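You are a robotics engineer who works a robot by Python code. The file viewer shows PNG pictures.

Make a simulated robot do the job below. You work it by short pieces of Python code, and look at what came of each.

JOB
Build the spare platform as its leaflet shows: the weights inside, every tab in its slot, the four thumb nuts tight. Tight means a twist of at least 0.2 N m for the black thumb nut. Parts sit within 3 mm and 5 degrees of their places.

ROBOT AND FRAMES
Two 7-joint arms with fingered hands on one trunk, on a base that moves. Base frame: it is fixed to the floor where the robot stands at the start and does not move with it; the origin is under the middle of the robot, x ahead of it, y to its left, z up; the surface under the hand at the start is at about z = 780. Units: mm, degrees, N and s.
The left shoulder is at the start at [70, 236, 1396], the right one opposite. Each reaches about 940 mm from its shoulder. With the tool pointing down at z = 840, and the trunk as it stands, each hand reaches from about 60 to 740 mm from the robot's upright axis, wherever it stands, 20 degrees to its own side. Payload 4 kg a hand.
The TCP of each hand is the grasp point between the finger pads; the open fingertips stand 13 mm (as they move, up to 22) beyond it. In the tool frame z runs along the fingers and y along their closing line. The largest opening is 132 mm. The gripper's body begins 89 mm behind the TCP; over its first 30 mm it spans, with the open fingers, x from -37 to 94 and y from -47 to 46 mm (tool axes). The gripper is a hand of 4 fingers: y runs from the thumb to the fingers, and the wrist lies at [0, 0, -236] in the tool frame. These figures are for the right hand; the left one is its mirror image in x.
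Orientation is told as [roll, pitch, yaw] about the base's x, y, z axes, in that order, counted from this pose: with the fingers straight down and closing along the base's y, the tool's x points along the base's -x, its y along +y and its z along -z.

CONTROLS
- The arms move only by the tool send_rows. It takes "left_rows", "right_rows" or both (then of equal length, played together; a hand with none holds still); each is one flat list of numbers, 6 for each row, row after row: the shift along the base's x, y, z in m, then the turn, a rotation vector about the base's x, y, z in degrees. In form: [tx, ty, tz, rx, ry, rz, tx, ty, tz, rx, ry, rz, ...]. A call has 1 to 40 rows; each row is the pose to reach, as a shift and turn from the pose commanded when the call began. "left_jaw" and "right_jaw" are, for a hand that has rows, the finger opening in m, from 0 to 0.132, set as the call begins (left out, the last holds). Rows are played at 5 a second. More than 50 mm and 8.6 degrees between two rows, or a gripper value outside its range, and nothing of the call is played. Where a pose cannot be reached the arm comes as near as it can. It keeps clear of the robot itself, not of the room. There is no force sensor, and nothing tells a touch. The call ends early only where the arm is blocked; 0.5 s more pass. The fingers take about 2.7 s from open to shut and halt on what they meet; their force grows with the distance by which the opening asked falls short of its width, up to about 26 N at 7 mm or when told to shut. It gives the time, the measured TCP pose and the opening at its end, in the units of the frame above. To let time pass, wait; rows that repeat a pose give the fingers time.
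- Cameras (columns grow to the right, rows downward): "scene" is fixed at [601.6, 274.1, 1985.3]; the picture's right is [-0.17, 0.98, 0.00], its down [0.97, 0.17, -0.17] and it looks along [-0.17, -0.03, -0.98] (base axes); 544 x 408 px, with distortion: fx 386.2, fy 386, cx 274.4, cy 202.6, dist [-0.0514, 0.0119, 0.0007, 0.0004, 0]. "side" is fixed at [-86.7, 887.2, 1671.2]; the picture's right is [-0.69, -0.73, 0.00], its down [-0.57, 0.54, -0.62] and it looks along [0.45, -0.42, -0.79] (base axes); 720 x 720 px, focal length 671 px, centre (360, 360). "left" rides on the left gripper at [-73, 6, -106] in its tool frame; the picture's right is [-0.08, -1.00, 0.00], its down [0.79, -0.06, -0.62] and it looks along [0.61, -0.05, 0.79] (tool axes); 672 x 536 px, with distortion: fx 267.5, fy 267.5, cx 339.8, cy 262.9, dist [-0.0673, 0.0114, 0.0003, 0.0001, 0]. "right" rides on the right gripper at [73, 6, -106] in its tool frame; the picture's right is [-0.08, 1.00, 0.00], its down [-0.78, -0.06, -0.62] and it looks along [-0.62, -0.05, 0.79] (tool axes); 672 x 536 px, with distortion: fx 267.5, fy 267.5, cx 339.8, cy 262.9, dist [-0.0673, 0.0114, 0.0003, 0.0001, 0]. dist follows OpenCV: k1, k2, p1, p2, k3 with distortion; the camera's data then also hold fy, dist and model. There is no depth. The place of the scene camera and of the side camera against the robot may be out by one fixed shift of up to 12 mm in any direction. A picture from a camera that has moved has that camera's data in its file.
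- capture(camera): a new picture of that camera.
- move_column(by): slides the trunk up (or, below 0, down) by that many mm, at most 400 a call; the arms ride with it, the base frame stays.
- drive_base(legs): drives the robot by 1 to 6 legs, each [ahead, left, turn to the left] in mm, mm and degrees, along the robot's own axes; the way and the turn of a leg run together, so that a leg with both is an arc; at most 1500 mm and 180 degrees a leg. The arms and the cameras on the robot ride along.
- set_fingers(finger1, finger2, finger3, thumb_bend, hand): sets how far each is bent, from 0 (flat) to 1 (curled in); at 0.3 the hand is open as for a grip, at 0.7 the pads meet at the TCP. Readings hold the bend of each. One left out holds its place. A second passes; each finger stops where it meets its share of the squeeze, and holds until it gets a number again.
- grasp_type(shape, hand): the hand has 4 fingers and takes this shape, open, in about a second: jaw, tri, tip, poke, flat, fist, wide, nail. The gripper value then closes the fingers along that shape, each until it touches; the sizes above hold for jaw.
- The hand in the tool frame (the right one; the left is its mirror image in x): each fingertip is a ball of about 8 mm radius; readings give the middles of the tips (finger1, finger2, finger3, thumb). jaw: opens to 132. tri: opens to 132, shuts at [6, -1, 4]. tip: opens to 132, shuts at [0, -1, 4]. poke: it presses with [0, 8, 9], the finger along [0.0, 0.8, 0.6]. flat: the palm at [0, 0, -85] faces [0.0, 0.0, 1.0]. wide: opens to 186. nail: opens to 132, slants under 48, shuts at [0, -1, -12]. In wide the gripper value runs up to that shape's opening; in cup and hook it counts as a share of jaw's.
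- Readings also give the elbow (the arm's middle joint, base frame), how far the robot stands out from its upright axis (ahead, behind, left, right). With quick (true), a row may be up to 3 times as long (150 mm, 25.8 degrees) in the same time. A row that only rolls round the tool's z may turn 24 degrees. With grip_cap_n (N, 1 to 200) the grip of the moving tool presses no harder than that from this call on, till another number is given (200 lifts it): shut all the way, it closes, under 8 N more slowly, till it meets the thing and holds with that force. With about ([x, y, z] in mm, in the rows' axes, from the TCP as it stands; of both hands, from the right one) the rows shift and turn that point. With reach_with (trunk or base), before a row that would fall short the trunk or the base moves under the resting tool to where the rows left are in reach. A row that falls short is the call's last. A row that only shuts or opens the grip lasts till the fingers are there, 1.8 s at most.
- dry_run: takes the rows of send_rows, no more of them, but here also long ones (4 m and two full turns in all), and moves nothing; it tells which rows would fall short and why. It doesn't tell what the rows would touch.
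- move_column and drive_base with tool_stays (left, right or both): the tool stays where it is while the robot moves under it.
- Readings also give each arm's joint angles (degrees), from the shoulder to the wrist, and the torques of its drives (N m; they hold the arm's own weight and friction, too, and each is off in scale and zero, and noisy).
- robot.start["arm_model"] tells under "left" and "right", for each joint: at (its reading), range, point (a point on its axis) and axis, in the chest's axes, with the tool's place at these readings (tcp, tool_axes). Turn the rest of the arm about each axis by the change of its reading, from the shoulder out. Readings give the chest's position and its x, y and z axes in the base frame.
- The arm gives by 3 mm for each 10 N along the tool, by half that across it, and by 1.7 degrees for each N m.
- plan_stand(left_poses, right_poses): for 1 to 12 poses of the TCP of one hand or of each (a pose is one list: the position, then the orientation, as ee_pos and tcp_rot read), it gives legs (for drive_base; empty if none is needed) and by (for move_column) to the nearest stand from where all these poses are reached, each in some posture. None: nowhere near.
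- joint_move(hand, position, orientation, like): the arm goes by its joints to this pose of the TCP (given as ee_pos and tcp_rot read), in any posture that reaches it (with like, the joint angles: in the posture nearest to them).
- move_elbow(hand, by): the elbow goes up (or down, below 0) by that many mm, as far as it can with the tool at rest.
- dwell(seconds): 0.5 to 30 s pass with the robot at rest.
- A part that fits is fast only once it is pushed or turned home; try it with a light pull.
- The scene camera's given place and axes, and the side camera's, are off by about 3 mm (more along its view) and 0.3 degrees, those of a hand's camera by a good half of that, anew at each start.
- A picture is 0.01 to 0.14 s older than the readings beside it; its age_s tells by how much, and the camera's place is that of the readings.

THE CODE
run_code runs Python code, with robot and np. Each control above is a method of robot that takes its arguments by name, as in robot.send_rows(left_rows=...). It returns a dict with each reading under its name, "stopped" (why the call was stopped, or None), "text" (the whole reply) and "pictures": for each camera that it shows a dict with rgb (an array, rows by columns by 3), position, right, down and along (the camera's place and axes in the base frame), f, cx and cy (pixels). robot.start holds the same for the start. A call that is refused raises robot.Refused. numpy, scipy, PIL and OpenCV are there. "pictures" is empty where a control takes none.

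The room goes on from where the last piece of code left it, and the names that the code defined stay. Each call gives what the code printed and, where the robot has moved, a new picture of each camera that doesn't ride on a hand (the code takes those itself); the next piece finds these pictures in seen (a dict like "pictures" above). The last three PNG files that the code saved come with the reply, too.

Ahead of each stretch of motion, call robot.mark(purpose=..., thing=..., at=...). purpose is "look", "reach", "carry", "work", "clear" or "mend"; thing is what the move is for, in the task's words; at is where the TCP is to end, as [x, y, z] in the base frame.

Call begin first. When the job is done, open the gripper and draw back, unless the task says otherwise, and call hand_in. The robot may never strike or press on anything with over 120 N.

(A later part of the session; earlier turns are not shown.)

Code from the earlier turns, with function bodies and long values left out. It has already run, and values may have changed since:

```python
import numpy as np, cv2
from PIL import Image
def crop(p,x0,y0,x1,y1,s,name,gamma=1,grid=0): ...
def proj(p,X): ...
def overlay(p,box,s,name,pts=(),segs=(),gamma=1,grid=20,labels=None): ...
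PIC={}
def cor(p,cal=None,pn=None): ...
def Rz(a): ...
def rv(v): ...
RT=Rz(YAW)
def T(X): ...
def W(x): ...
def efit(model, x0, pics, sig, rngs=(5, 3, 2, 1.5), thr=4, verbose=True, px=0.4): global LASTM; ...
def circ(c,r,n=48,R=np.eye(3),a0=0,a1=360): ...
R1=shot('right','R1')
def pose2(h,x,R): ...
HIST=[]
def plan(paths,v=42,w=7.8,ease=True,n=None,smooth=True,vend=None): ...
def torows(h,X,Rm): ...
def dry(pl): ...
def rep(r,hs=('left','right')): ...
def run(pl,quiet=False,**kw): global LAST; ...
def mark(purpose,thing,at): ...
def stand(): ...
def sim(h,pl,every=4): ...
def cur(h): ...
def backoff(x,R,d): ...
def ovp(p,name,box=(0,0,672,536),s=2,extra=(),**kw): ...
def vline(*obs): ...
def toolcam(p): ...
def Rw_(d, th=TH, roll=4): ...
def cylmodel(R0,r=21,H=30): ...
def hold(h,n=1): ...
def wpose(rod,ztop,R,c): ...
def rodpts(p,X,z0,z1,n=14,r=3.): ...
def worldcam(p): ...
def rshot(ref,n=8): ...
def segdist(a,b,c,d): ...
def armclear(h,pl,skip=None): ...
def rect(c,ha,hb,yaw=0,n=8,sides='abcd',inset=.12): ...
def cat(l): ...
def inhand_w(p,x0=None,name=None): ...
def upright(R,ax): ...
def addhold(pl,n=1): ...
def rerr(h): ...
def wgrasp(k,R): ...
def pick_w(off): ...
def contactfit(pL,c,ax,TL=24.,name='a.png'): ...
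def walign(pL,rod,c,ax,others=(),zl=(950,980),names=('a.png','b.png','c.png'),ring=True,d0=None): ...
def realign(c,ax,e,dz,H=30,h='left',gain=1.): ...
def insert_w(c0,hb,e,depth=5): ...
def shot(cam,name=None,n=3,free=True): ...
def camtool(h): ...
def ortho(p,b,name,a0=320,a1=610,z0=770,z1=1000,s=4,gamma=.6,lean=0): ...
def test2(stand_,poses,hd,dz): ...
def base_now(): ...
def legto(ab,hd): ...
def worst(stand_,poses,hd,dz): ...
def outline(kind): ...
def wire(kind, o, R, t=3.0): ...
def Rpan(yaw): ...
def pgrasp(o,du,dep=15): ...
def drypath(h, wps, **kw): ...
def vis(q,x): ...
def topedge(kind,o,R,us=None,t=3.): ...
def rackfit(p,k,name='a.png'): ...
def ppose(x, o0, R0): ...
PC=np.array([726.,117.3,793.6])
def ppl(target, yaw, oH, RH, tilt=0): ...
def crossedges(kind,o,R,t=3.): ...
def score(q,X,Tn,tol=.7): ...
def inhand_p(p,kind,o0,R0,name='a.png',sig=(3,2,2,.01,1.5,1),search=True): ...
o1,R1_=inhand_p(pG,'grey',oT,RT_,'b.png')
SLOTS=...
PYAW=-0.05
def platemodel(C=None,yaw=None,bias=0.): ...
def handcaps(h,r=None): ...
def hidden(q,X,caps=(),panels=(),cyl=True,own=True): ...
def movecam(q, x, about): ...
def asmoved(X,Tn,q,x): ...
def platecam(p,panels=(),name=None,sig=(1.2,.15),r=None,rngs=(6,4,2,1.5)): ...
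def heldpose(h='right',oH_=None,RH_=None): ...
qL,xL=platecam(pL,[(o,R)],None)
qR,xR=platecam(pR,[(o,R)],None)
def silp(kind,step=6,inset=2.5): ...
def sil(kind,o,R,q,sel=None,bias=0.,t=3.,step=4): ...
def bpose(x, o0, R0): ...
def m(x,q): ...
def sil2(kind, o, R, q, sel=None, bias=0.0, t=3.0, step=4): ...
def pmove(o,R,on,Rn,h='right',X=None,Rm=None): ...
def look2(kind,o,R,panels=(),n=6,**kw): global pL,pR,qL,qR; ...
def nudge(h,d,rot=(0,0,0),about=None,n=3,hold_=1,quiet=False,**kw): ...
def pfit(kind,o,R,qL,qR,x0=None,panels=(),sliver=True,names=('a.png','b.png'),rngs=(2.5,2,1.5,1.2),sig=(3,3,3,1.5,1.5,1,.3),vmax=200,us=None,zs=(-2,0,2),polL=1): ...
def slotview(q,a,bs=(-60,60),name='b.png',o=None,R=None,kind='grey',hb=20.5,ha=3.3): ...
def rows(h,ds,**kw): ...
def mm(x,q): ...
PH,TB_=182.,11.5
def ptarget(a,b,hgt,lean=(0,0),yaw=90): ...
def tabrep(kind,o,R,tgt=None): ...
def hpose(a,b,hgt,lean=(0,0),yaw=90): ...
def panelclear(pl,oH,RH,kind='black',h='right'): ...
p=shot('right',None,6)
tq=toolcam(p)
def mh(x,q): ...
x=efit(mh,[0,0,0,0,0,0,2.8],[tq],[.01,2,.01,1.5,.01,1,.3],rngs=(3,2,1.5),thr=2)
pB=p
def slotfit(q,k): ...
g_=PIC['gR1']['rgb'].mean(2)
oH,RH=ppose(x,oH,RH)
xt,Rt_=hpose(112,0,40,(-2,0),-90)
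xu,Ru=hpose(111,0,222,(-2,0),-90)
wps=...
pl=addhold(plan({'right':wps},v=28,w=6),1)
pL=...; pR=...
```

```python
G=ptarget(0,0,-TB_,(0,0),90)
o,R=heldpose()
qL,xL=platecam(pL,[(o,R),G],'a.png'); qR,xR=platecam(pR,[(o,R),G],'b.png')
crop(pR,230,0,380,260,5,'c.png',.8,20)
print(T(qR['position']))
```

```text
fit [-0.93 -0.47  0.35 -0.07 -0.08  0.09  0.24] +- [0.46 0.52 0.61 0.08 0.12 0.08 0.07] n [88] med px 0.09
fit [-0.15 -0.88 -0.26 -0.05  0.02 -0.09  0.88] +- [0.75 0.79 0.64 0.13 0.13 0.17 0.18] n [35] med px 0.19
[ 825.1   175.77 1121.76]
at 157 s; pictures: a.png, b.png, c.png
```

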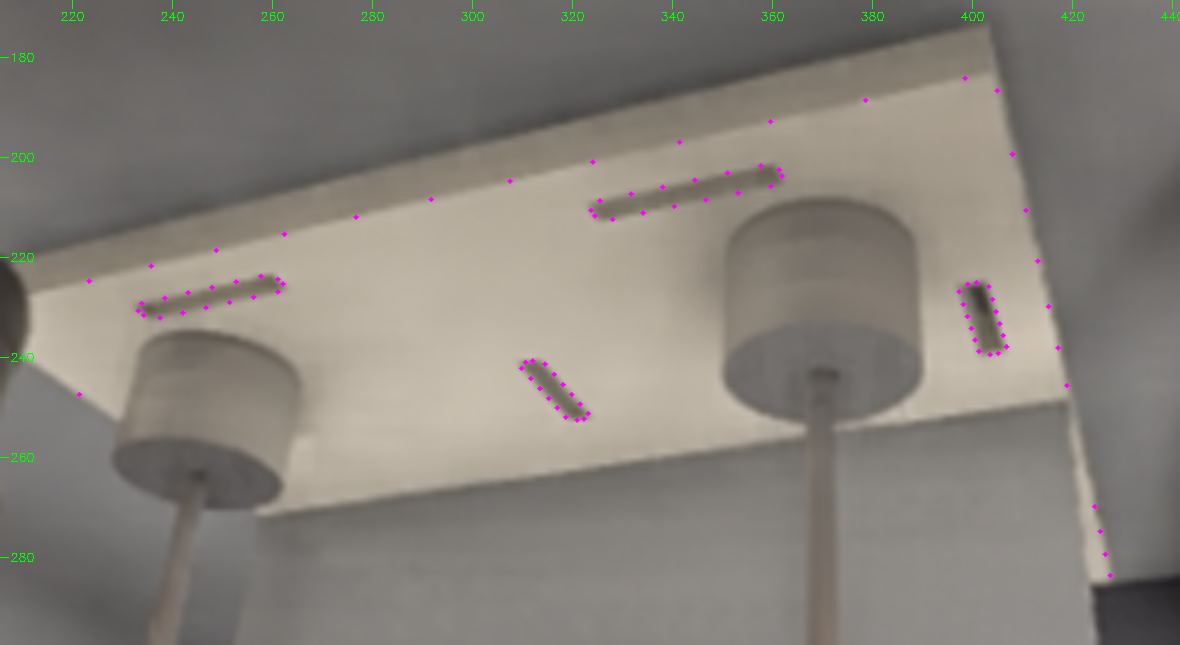

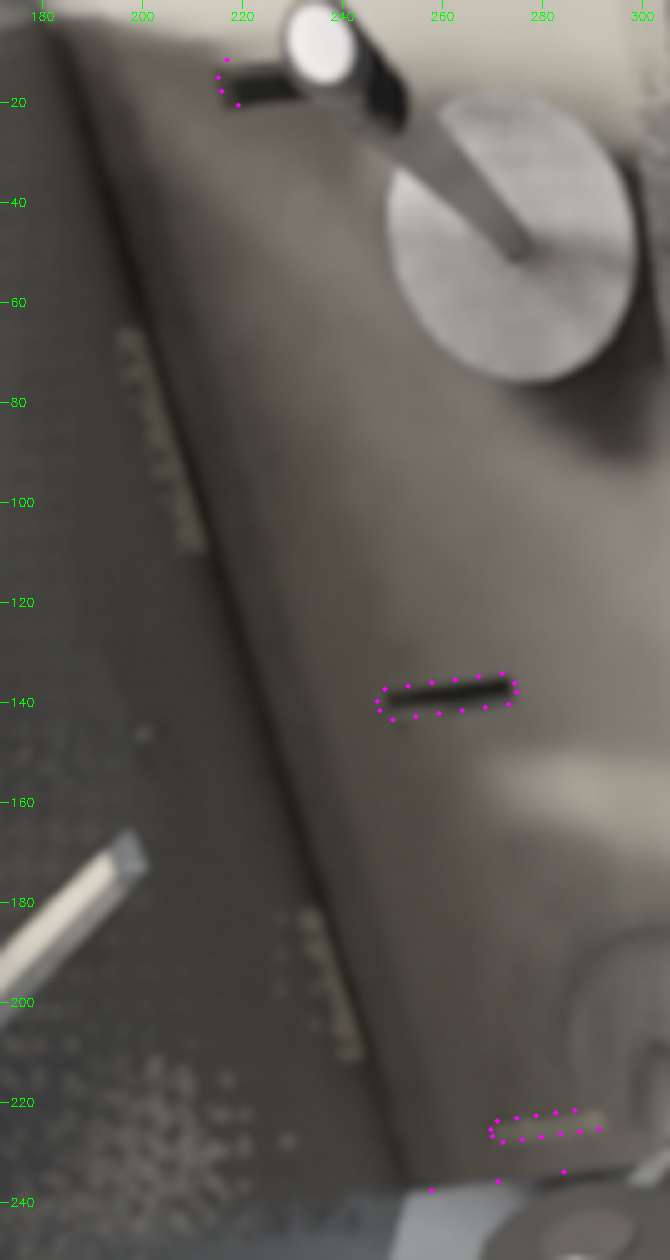

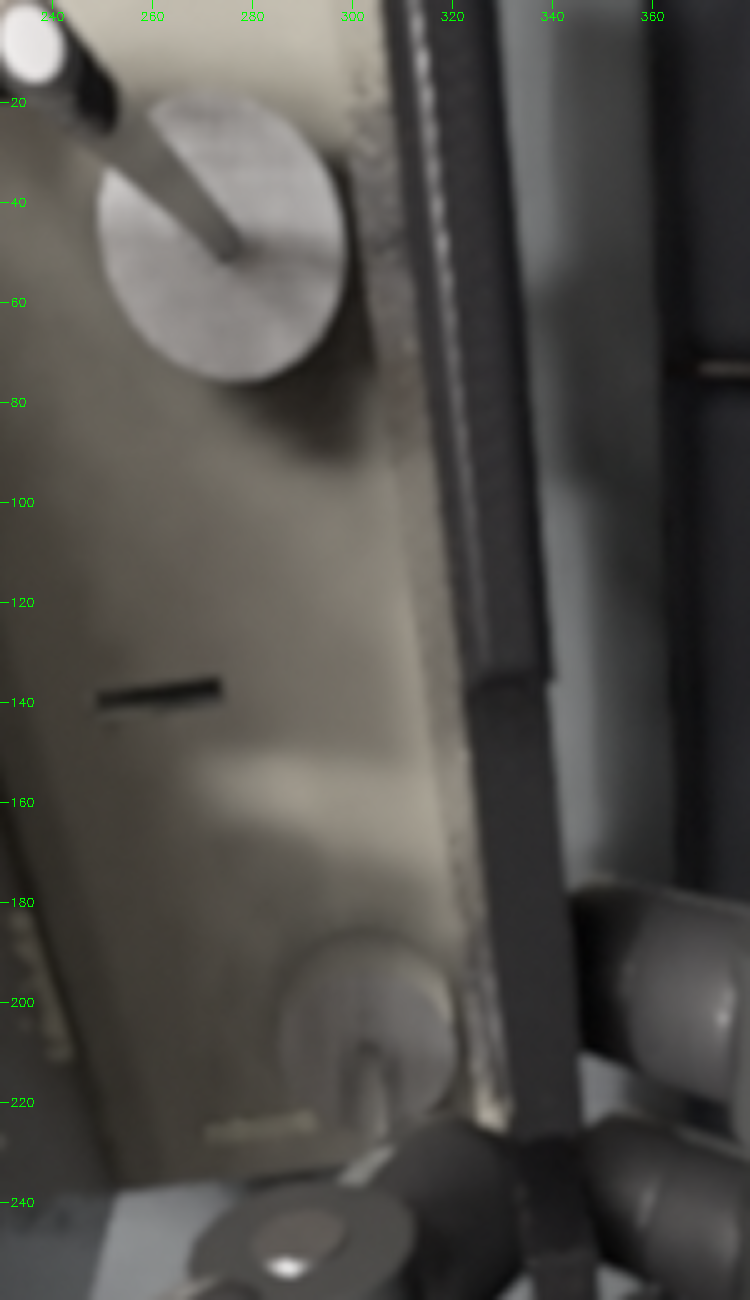

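```python
Rp_=RT@Rz(PYAW)
RW={'FR':(80,-80),'FL':(80,80),'NR':(-80,-80),'NL':(-80,80)}
def plate2w(v): return W(PC)+np.asarray(v,float)@(RT@Rz(PYAW)).T
old=[PIC[k] for k in PIC if PIC[k]['cam']=='right' and 'tcp' in PIC[k] and abs(T(PIC[k]['tcp'])[0]-722)<8 and abs(T(PIC[k]['tcp'])[1]-127)<5 and T(PIC[k]['tcp'])[2]<1000]
print(len(old))
rG=[r_ for r_,c_ in HIST if abs(T(r_['right_ee_pos'])[0]-722)<8 and abs(T(r_['right_ee_pos'])[1]-127)<5]
import io,contextlib
res={k:[] for k in RW}; qs=[]
for p_ in old[-8:]:
    r_=min(rG,key=lambda r:np.linalg.norm(np.array(r['right_ee_pos'])-p_['tcp0']))
    with contextlib.redirect_stdout(io.StringIO()): q_,x_=platecam(p_,[(p_['tcp']+p_['Rt']@[5.4,-17.8,169.6],p_['Rt']@rv([-6,0,0])@np.diag([-1,1,-1]))],r=r_)
    qs.append(q_)
for k in('FR','FL','NR'):
    def m(x,q):
        X,Tn=circ(plate2w([RW[k][0]+x[0],RW[k][1]+x[1],30]),21+x[2],60); ok=~hidden(q,X,handcaps('right',rG[3]),cyl=False); return X[ok],Tn[ok]
    for q_ in qs[::2]:
        x=efit(m,[0,0,0],[q_],[1,1,1],rngs=(2,1.5),thr=4,verbose=False); res[k].append(x)
    print(k,np.round(res[k],2))
```

```text
9
FR [[-0.12  0.74  0.  ]
 [-0.05  0.73  0.01]
 [-0.2   0.79  0.06]
 [-0.2   0.75  0.05]]
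FL [[-0.6  -0.33 -0.05]
 [-0.58 -0.4  -0.13]
 [-0.55 -0.53 -0.15]
 [-0.54 -0.57 -0.17]]
NR [[-0.14  0.31  0.17]
 [-0.14  0.24  0.15]
 [-0.2   0.38  0.16]
 [-0.23  0.31  0.15]]
at 157 s; pictures: none, as the robot has not moved
```

```python
WOFF={'FR':(-.1,.7),'FL':(-.5,-.3),'NR':(-.2,.3),'NL':(0,0)}
STAND={'grey':('grey',*ptarget(0,0,-TB_,(0,0),90))}
def landmarks(q,held=(),r=None,use=('plate','weights','rods','panels')):
    caps=handcaps('left',r)+handcaps('right',r); pan=[(o,R) for k,o,R in STAND.values()]+list(held); parts=[]
    def add(f,own=None,cyl=True):
        X,Tn=f(np.zeros(3)); ok=~hidden(q,X,caps,[p_ for p_ in pan if own is None or p_[0] is not own],cyl); parts.append((f,ok))
    if 'plate' in use: add(lambda b:platemodel(bias=b[0]))
    if 'weights' in use:
        for k in RW:
            f=lambda b,k=k:circ(plate2w([RW[k][0]+WOFF[k][0],RW[k][1]+WOFF[k][1],30]),21+b[1],30)
            X,Tn=f(np.zeros(3)); ok=~hidden(q,X,caps+[(plate2w([*RW[j],30]),plate2w([*RW[j],205]),5.5) for j in RW],pan,False); parts.append((f,ok))
    if 'rods' in use:
        for k in RW: add(lambda b,k=k:rodpts(q,plate2w([*RW[k],0]),835,970,8,3+b[2]),cyl=False)
    if 'panels' in use:
        for k,(kind,o,R) in STAND.items():
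            def f(b,kind=kind,o=o,R=R):
                s=np.sign((q['position']-o)@R[:,1]); us=np.linspace(-120,120,16); us=us[np.abs(np.abs(us)-110)>6] if kind in('white','blue') else us
                return o+np.c_[us,0*us+3*s,0*us]@R.T,np.tile(R[:,0],(len(us),1))
            add(f,own=o)
    return lambda b:cat([(f(b)[0][ok],f(b)[1][ok]) for f,ok in parts])
def regcam(p,held=(),name=None,sig=(1.2,.15),r=None,rngs=(4,2,1.5),q0=None,**kw):
    q=q0 if q0 is not None else worldcam(p) if p['cam'] in('left','right') else cor(p)
    lm=landmarks(q,held,r,**kw)
    x=efit(lambda x,p_:asmoved(*lm(x[6:9]),q,x),np.r_[np.zeros(6),.25,0,0],[q],[sig[0]]*3+[sig[1]]*3+[.15,.2,.2],rngs=rngs,thr=2.5)
    q2=movecam(q,x,None)
    if name:
        uv=proj(q2,lm(x[6:9])[0]); uv=uv[(uv>0).all(1)&(uv<[672,536]).all(1)]; lo=np.clip(uv.min(0)-15,0,None).astype(int); hi=np.minimum(uv.max(0)+15,[672,536]).astype(int)
        overlay(p,(*lo,*hi),int(min(6,1400/(hi-lo).max())),name,pts=uv,gamma=.7)
    return q2
qR=regcam(pR,[(o,R)],'a.png'); qL=regcam(pL,[(o,R)],'b.png')
overlay(pR,(270,0,390,240),6,'c.png',segs=[proj(qR,w[(w-qR['position'])@qR['along']>30]) for w in wire('black',o,R)],gamma=.7)
```

```text
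fit [-0.46 -0.31  0.08 -0.03 -0.09 -0.11  0.29  0.13 -0.08] +- [0.34 0.4  0.47 0.07 0.07 0.06 0.1  0.08 0.07] n [114] med px 0.14
fit [-0.95 -0.34  0.57 -0.1  -0.04  0.08  0.25 -0.3   0.02] +- [0.31 0.33 0.45 0.05 0.08 0.06 0.06 0.12 0.11] n [180] med px 0.1
at 157 s; pictures: a.png, b.png, c.png
```

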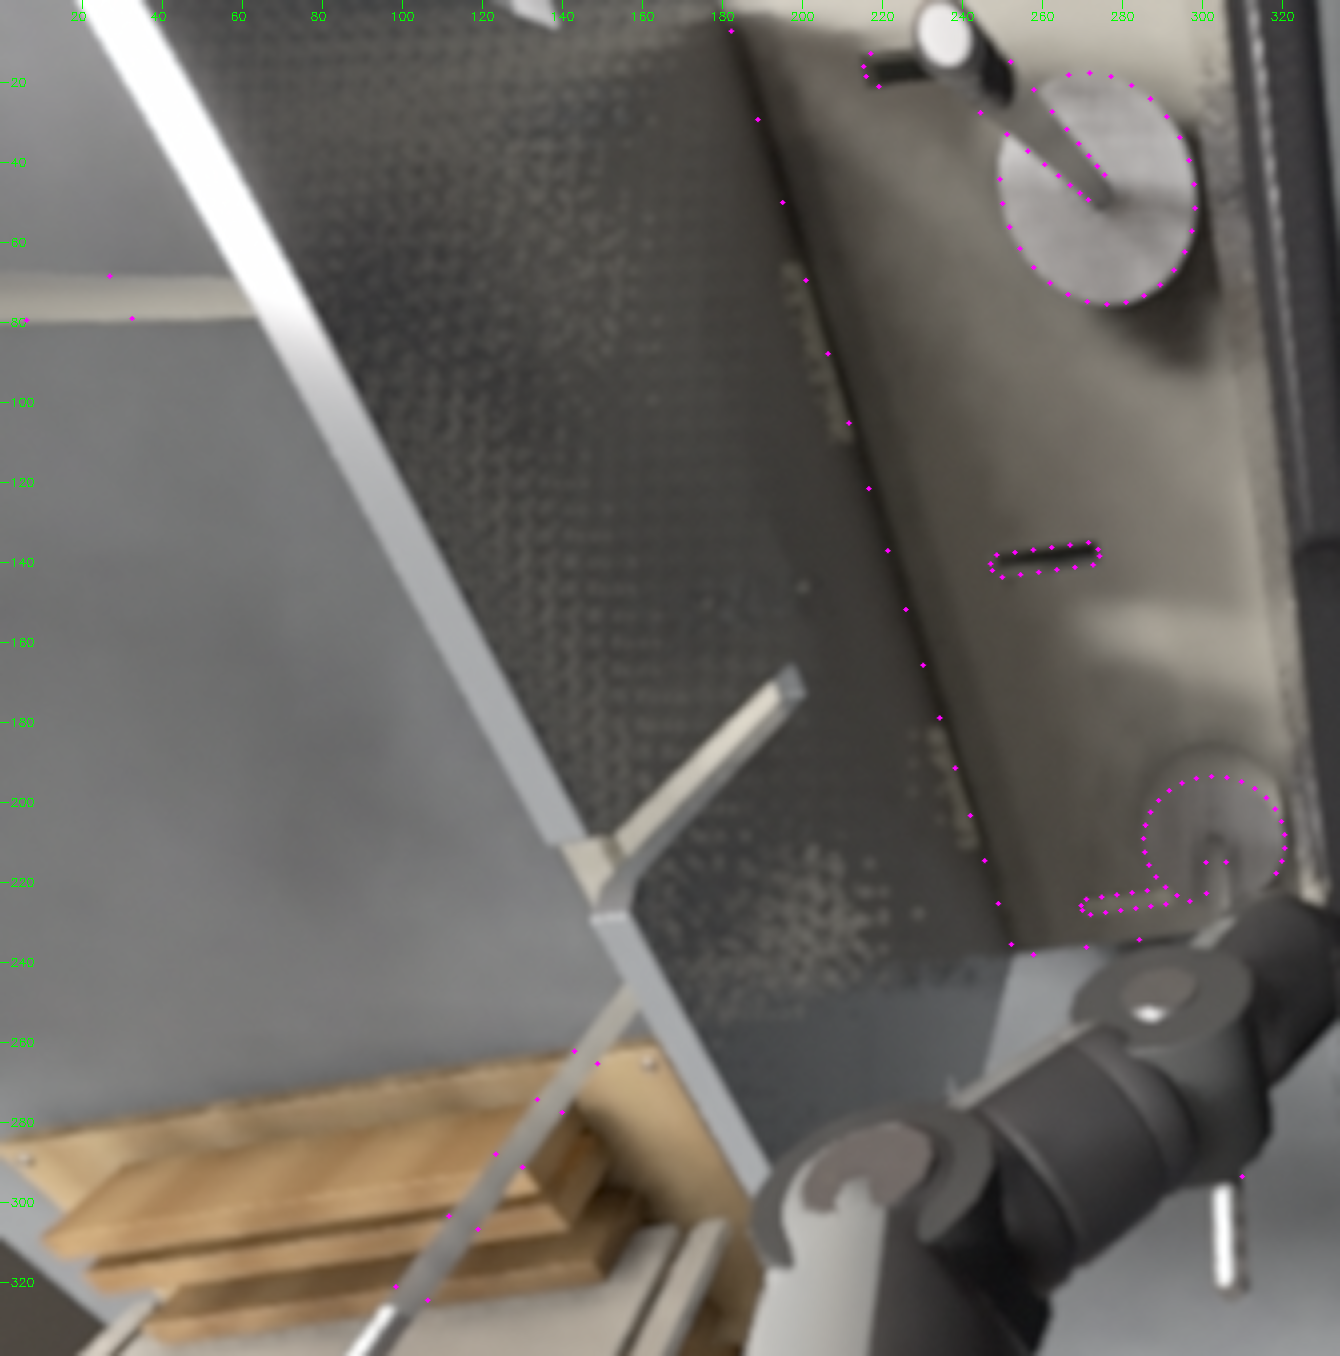

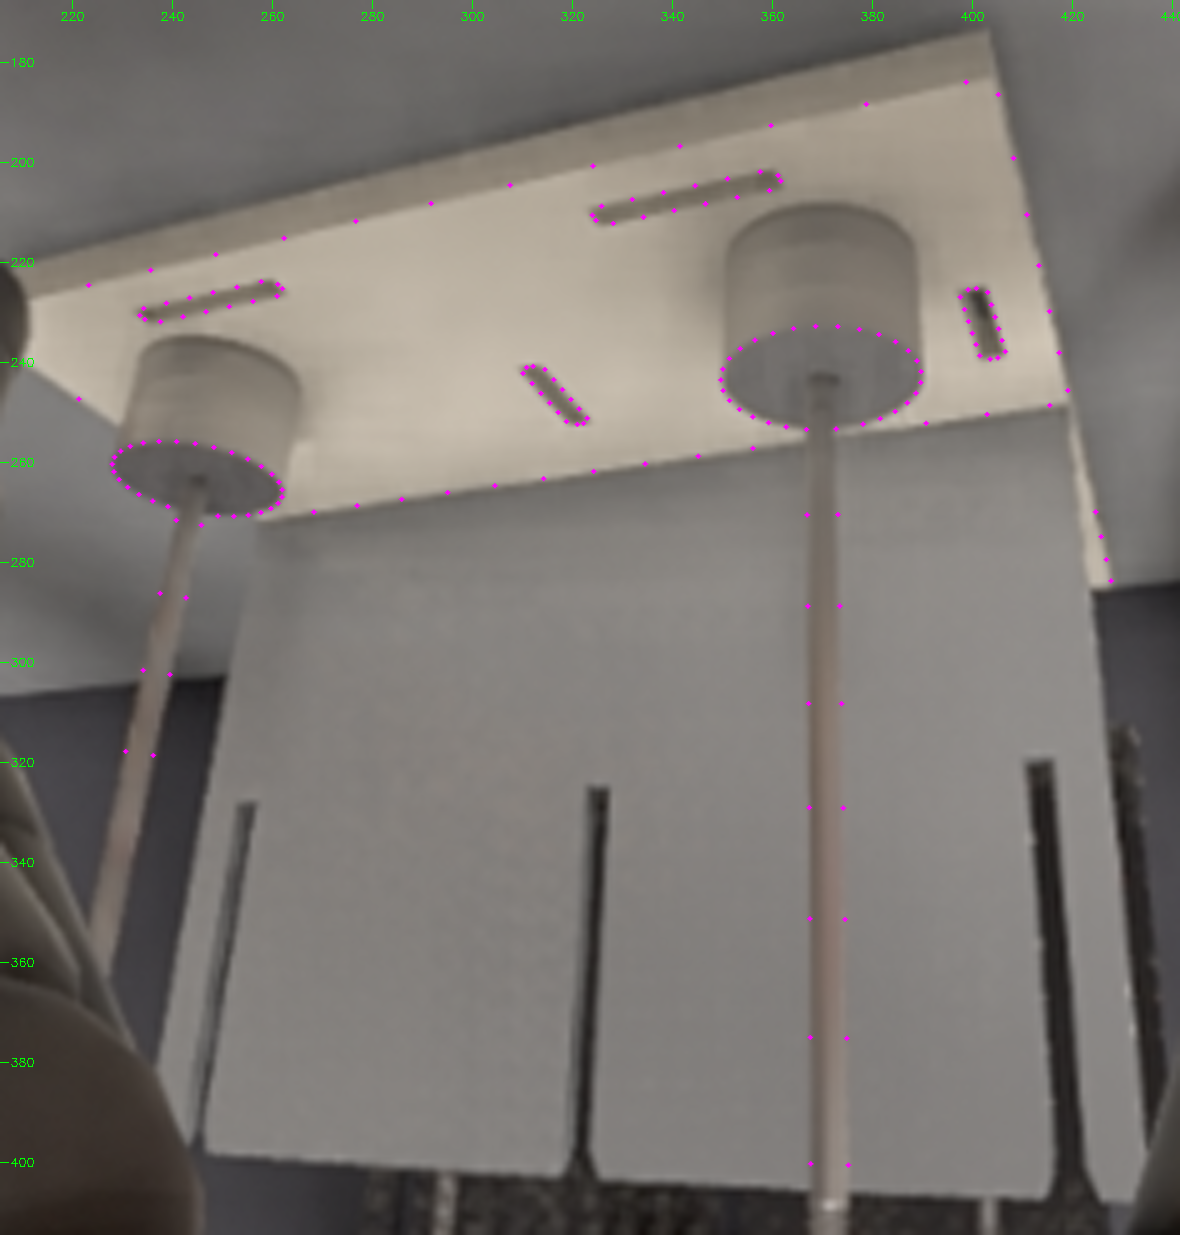

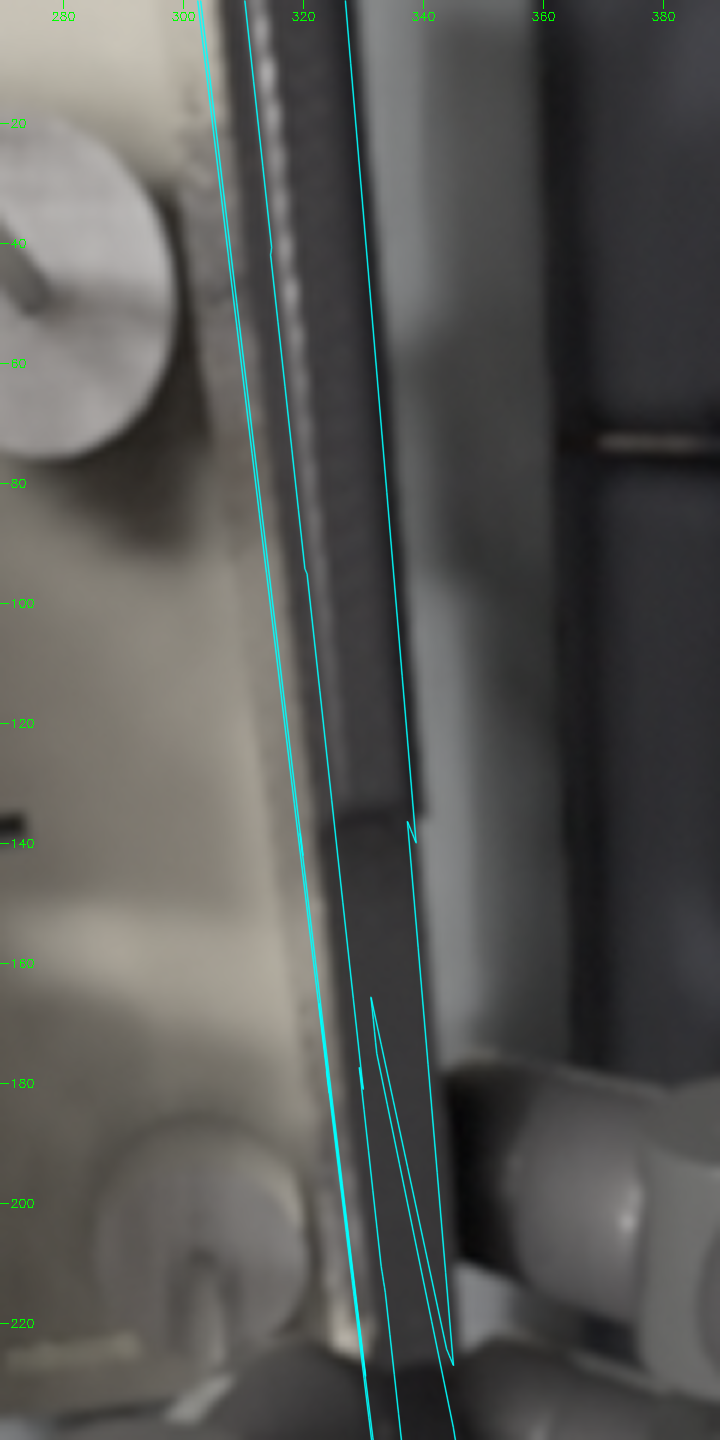

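```python
def farfit(o,R,qL,qR,x0=None,rngs=(2.5,2,1.5,1.2),sig=(2,2,2,1.5,1,1,.05),names=('a.png','b.png'),kind='black'):
    P,D,N=silp(kind,3); zt=PC[2]; X,Tn=sil(kind,o,R,qL,step=3)
    # hidden by the grey panel (exact outline plus a small margin), the hands, the rods
    oG,RG=STAND['grey'][1:]; c=(qL['position']-oG)@RG; e=(X-qL['position'])@RG; t=(3-c[1])/e[:,1]; h=c+e*t[:,None]
    vis=((np.abs(h[:,0])>127.5)|(h[:,2]>184.5))&(X[:,2]>zt+2.5); uv=proj(qL,X)
    hand=np.where(uv[:,0]>425,uv[:,1]<388,uv[:,1]<np.interp(uv[:,0],[240,280,320,360,385,400,425],[418,418,415,413,416,419,422]))
    selL=vis&hand&~hidden(qL,X,handcaps('right'),own=False)
    X,Tn=sil2(kind,o,R,qR); selR=(silp(kind,4)[0][:,1]<=0)&(np.abs(silp(kind,4)[1][:,0])>.9)&(proj(qR,X)[:,1]>4)&(proj(qR,X)[:,1]<222)&(X[:,2]>zt-1.5)
    us=np.r_[np.linspace(-68,-22,12),np.linspace(30,100,12)]
    def m(x,q):
        o_,R_=bpose(x,o,R)
        if q is qL: return sil(kind,o_,R_,q,selL,x[6],step=3)
        return cat([topedge(kind,o_,R_,us,t=3.0),sil2(kind,o_,R_,q,selR)])
    x=efit(m,np.zeros(7) if x0 is None else x0,[qL,qR],sig,rngs=rngs,thr=1.2)
    o2,R2=bpose(x,o,R)
    if names:
        overlay(qL,(265,265,450,430),7,names[0],pts=proj(qL,m(x,qL)[0]),gamma=.55)
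        overlay(qR,(270,0,390,240),6,names[1],pts=proj(qR,m(x,qR)[0]),gamma=.7)
    tabrep(kind,o2,R2); return o2,R2
o1,R1=ppose([0,1,0,-2.7,0,0],o,R); tabrep('black',o1,R1)
o1,R1=farfit(o1+W([0,1.5,0]),R1,qL,qR)
```

```text
Traceback (most recent call last):
  File "code105", line 20, in <module>
    o1,R1=ppose([0,1,0,-2.7,0,0],o,R); tabrep('black',o1,R1)
          ~~~~~^^^^^^^^^^^^^^^^^^^^^^
ValueError: matmul: Input operand 1 has a mismatch in its core dimension 0, with gufunc signature (n?,k),(k,m?)->(n?,m?) (size 6 is different from 3)
at 157 s; pictures: none, as the robot has not moved
```

```python
o1,R1=ppose(np.array([0,1,0,-2.7,0,0.]),o,R); tabrep('black',o1,R1)
o1,R1=farfit(o1+W([0,1.5,0]),R1,qL,qR)
```

```text
tab -60 [103.88  60.    39.93]
 tab 60 [103.88 -60.    39.93]
 up lean (a,b) deg [0.7 0. ] yaw -90.0
fit [-0.03 -0.57 -1.41 -0.12  0.1   0.33  0.  ] +- [0.32 0.17 0.99 0.06 0.25 0.05 0.05] n [54, 73] med px 0.15
 tab -60 [102.93  61.55  38.64]
 tab 60 [103.62 -58.45  38.42]
 up lean (a,b) deg [ 0.82 -0.1 ] yaw -89.67
at 157 s; pictures: a.png, b.png
```

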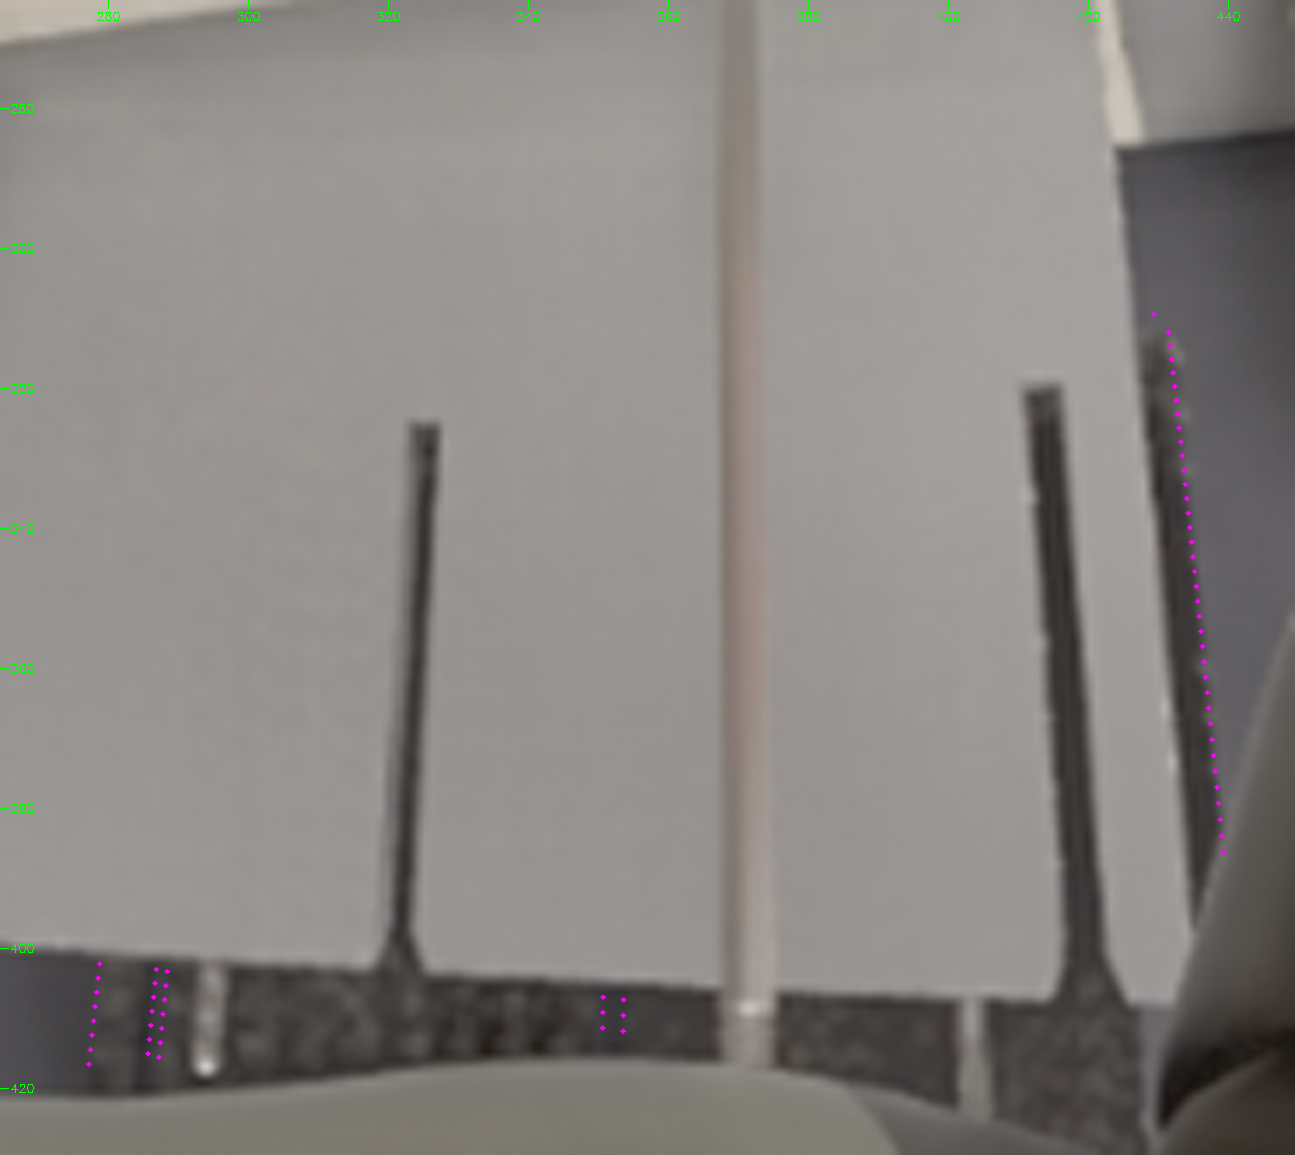

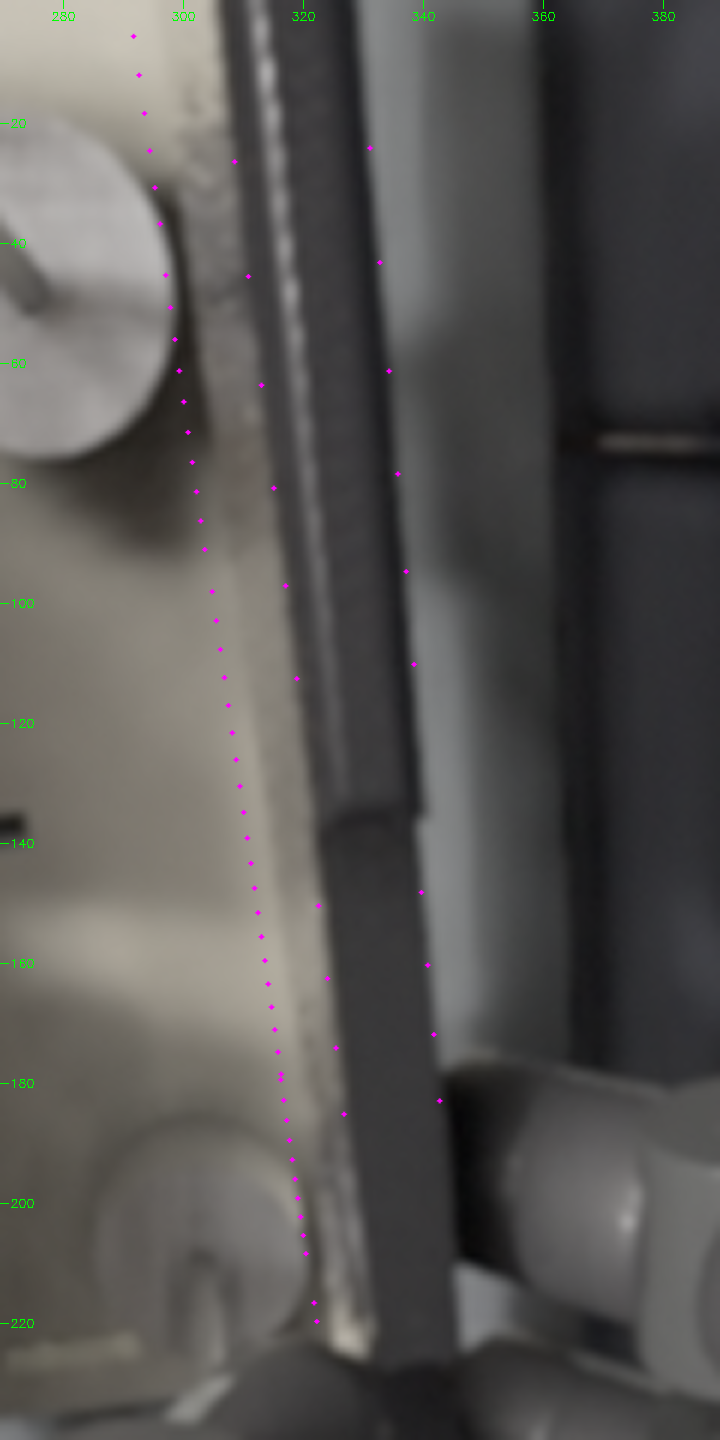

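```python
def strip(q,hgt,name,a0=95,a1=125,b0=-125,b1=125,sa=30,sb=4,gamma=.8):
    a,b=np.meshgrid(np.arange(a0,a1,1/sa),np.arange(b1,b0,-1/sb))
    uv=proj(q,plate2w(np.c_[a.ravel(),b.ravel(),0*a.ravel()+hgt])).reshape(*a.shape,2).astype(np.float32)
    im=cv2.remap(q['rgb'].astype(np.float32),uv[...,0],uv[...,1],cv2.INTER_CUBIC); raw=im.copy()
    lo,hi=np.percentile(im[im.sum(2)>0],[1,99.5]); im=np.ascontiguousarray((255*np.clip((im-lo)/(hi-lo),0,1)**gamma).astype(np.uint8))
    for x in range(a0,a1):
        cv2.line(im,(int((x-a0)*sa),0),(int((x-a0)*sa),10),(0,255,0))
        if x%2==0: cv2.putText(im,str(x),(int((x-a0)*sa)-12,24),0,.4,(0,255,0))
    for y in range(b0+5,b1,20): cv2.putText(im,str(y),(2,int((b1-y)*sb)+4),0,.4,(0,255,0))
    Image.fromarray(im).save(name); return raw
raw=strip(qR,46,'a.png',a0=92,a1=122)
im=pL['rgb'][275:430,400:450]; crop(np.clip((pL['rgb']-8)*4.5,0,255),405,270,450,430,8,'b.png',1,10)
crop(np.clip((pL['rgb']-8)*4.5,0,255),265,390,440,430,8,'c.png',1,10)
```

```text
at 157 s; pictures: a.png, b.png, c.png
```

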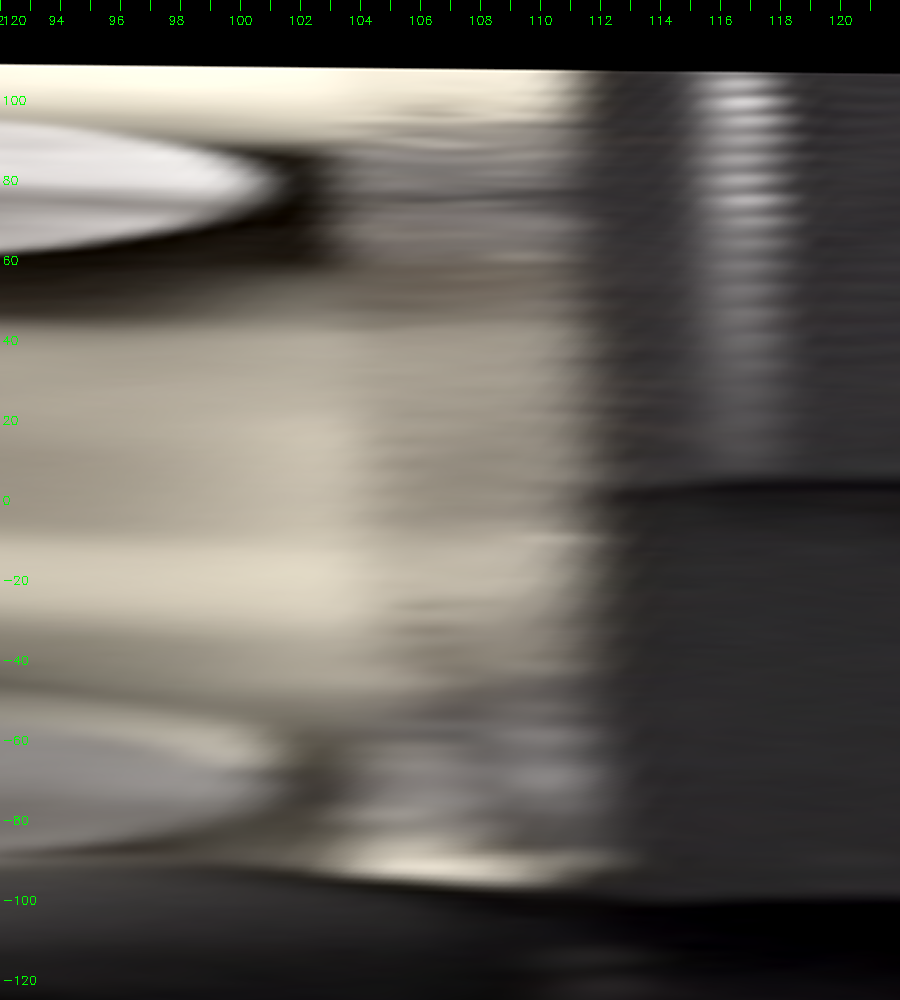

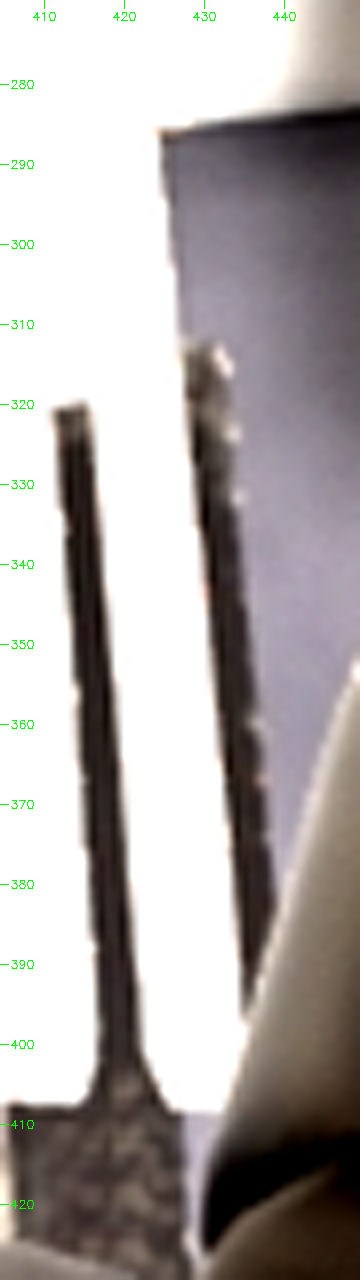

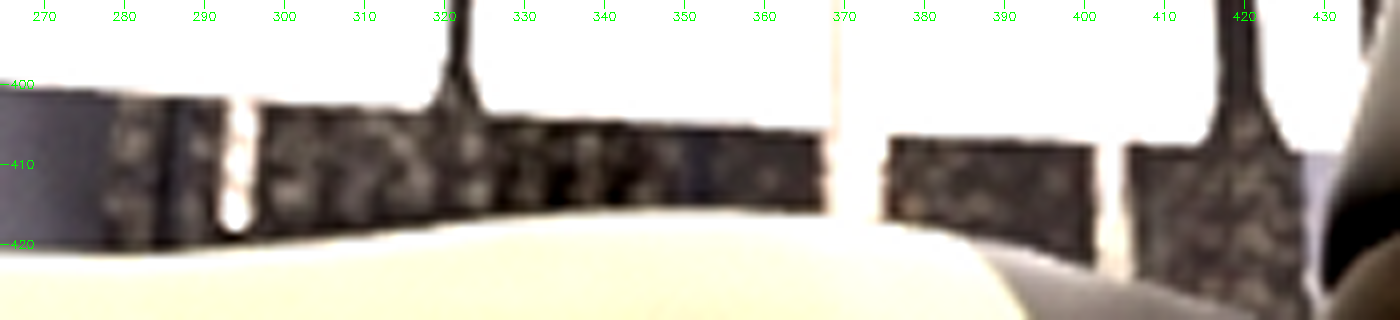

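```python
mark('carry','black panel',cur('right')+[4,-1,-52])
r=rows('right',[[1.5,-.3,-1.5],[3.2,-.7,-5],[3.9,-.9,-11],[3.9,-.9,-18],[3.9,-.9,-25],[3.9,-.9,-30],[3.9,-.9,-33],[3.9,-.9,-34],[3.9,-.9,-34]])
o1,R1=ptarget(110.3,.5,8,(-.5,0),-89.7)
pL=shot('left',None,16); pR=shot('right',None,10)
qR=regcam(pR,[(o1,R1)]); qL=regcam(pL,[(o1,R1)])
raw=strip(qR,14,'a.png',a0=95,a1=125)
def leftview(o,R,names=('b.png','c.png')):
    q=dict(qL); q['rgb']=np.clip((qL['rgb']-8)*3,0,255); w=[proj(qL,w) for w in wire('black',o,R)]
    a=overlay(q,(405,255,450,400),9,names[0],gamma=.8,grid=10); b=overlay(q,(405,255,450,400),9,names[0],segs=w,gamma=.8,grid=10); Image.fromarray(np.hstack([a,b])).save(names[0])
    q['rgb']=np.clip((qL['rgb']-8)*4.5,0,255)
    a=overlay(q,(265,390,440,430),8,names[1],grid=10); b=overlay(q,(265,390,440,430),8,names[1],segs=w,grid=10); Image.fromarray(np.vstack([a,b])).save(names[1])
leftview(o1,R1)
```

```text
right t 159.3 at [836.38 104.7  980.7 ] err [-0.01  0.15 -0.73] [-0.17 -0.03  0.18] w 1.4
    q [82.5, 31.4, -118.4, 40.1, -56.2, 16.3, 126.4] tau [24.63, 3.49, 5.23, -1.66, 0.56, -0.09, 0.01] elb [ 535.   37. 1402.]
fit [-0.46  0.31  3.22 -0.11 -0.12 -0.11  1.3   0.36 -0.09] +- [0.38 0.46 0.7  0.09 0.09 0.08 0.16 0.08 0.06] n [90] med px 0.14
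fit [-0.95 -0.28  0.48 -0.11 -0.05  0.07  0.23 -0.31  0.  ] +- [0.31 0.35 0.46 0.05 0.08 0.06 0.07 0.12 0.12] n [177] med px 0.11
at 159 s; pictures: scene, side, a.png, b.png, c.png
```

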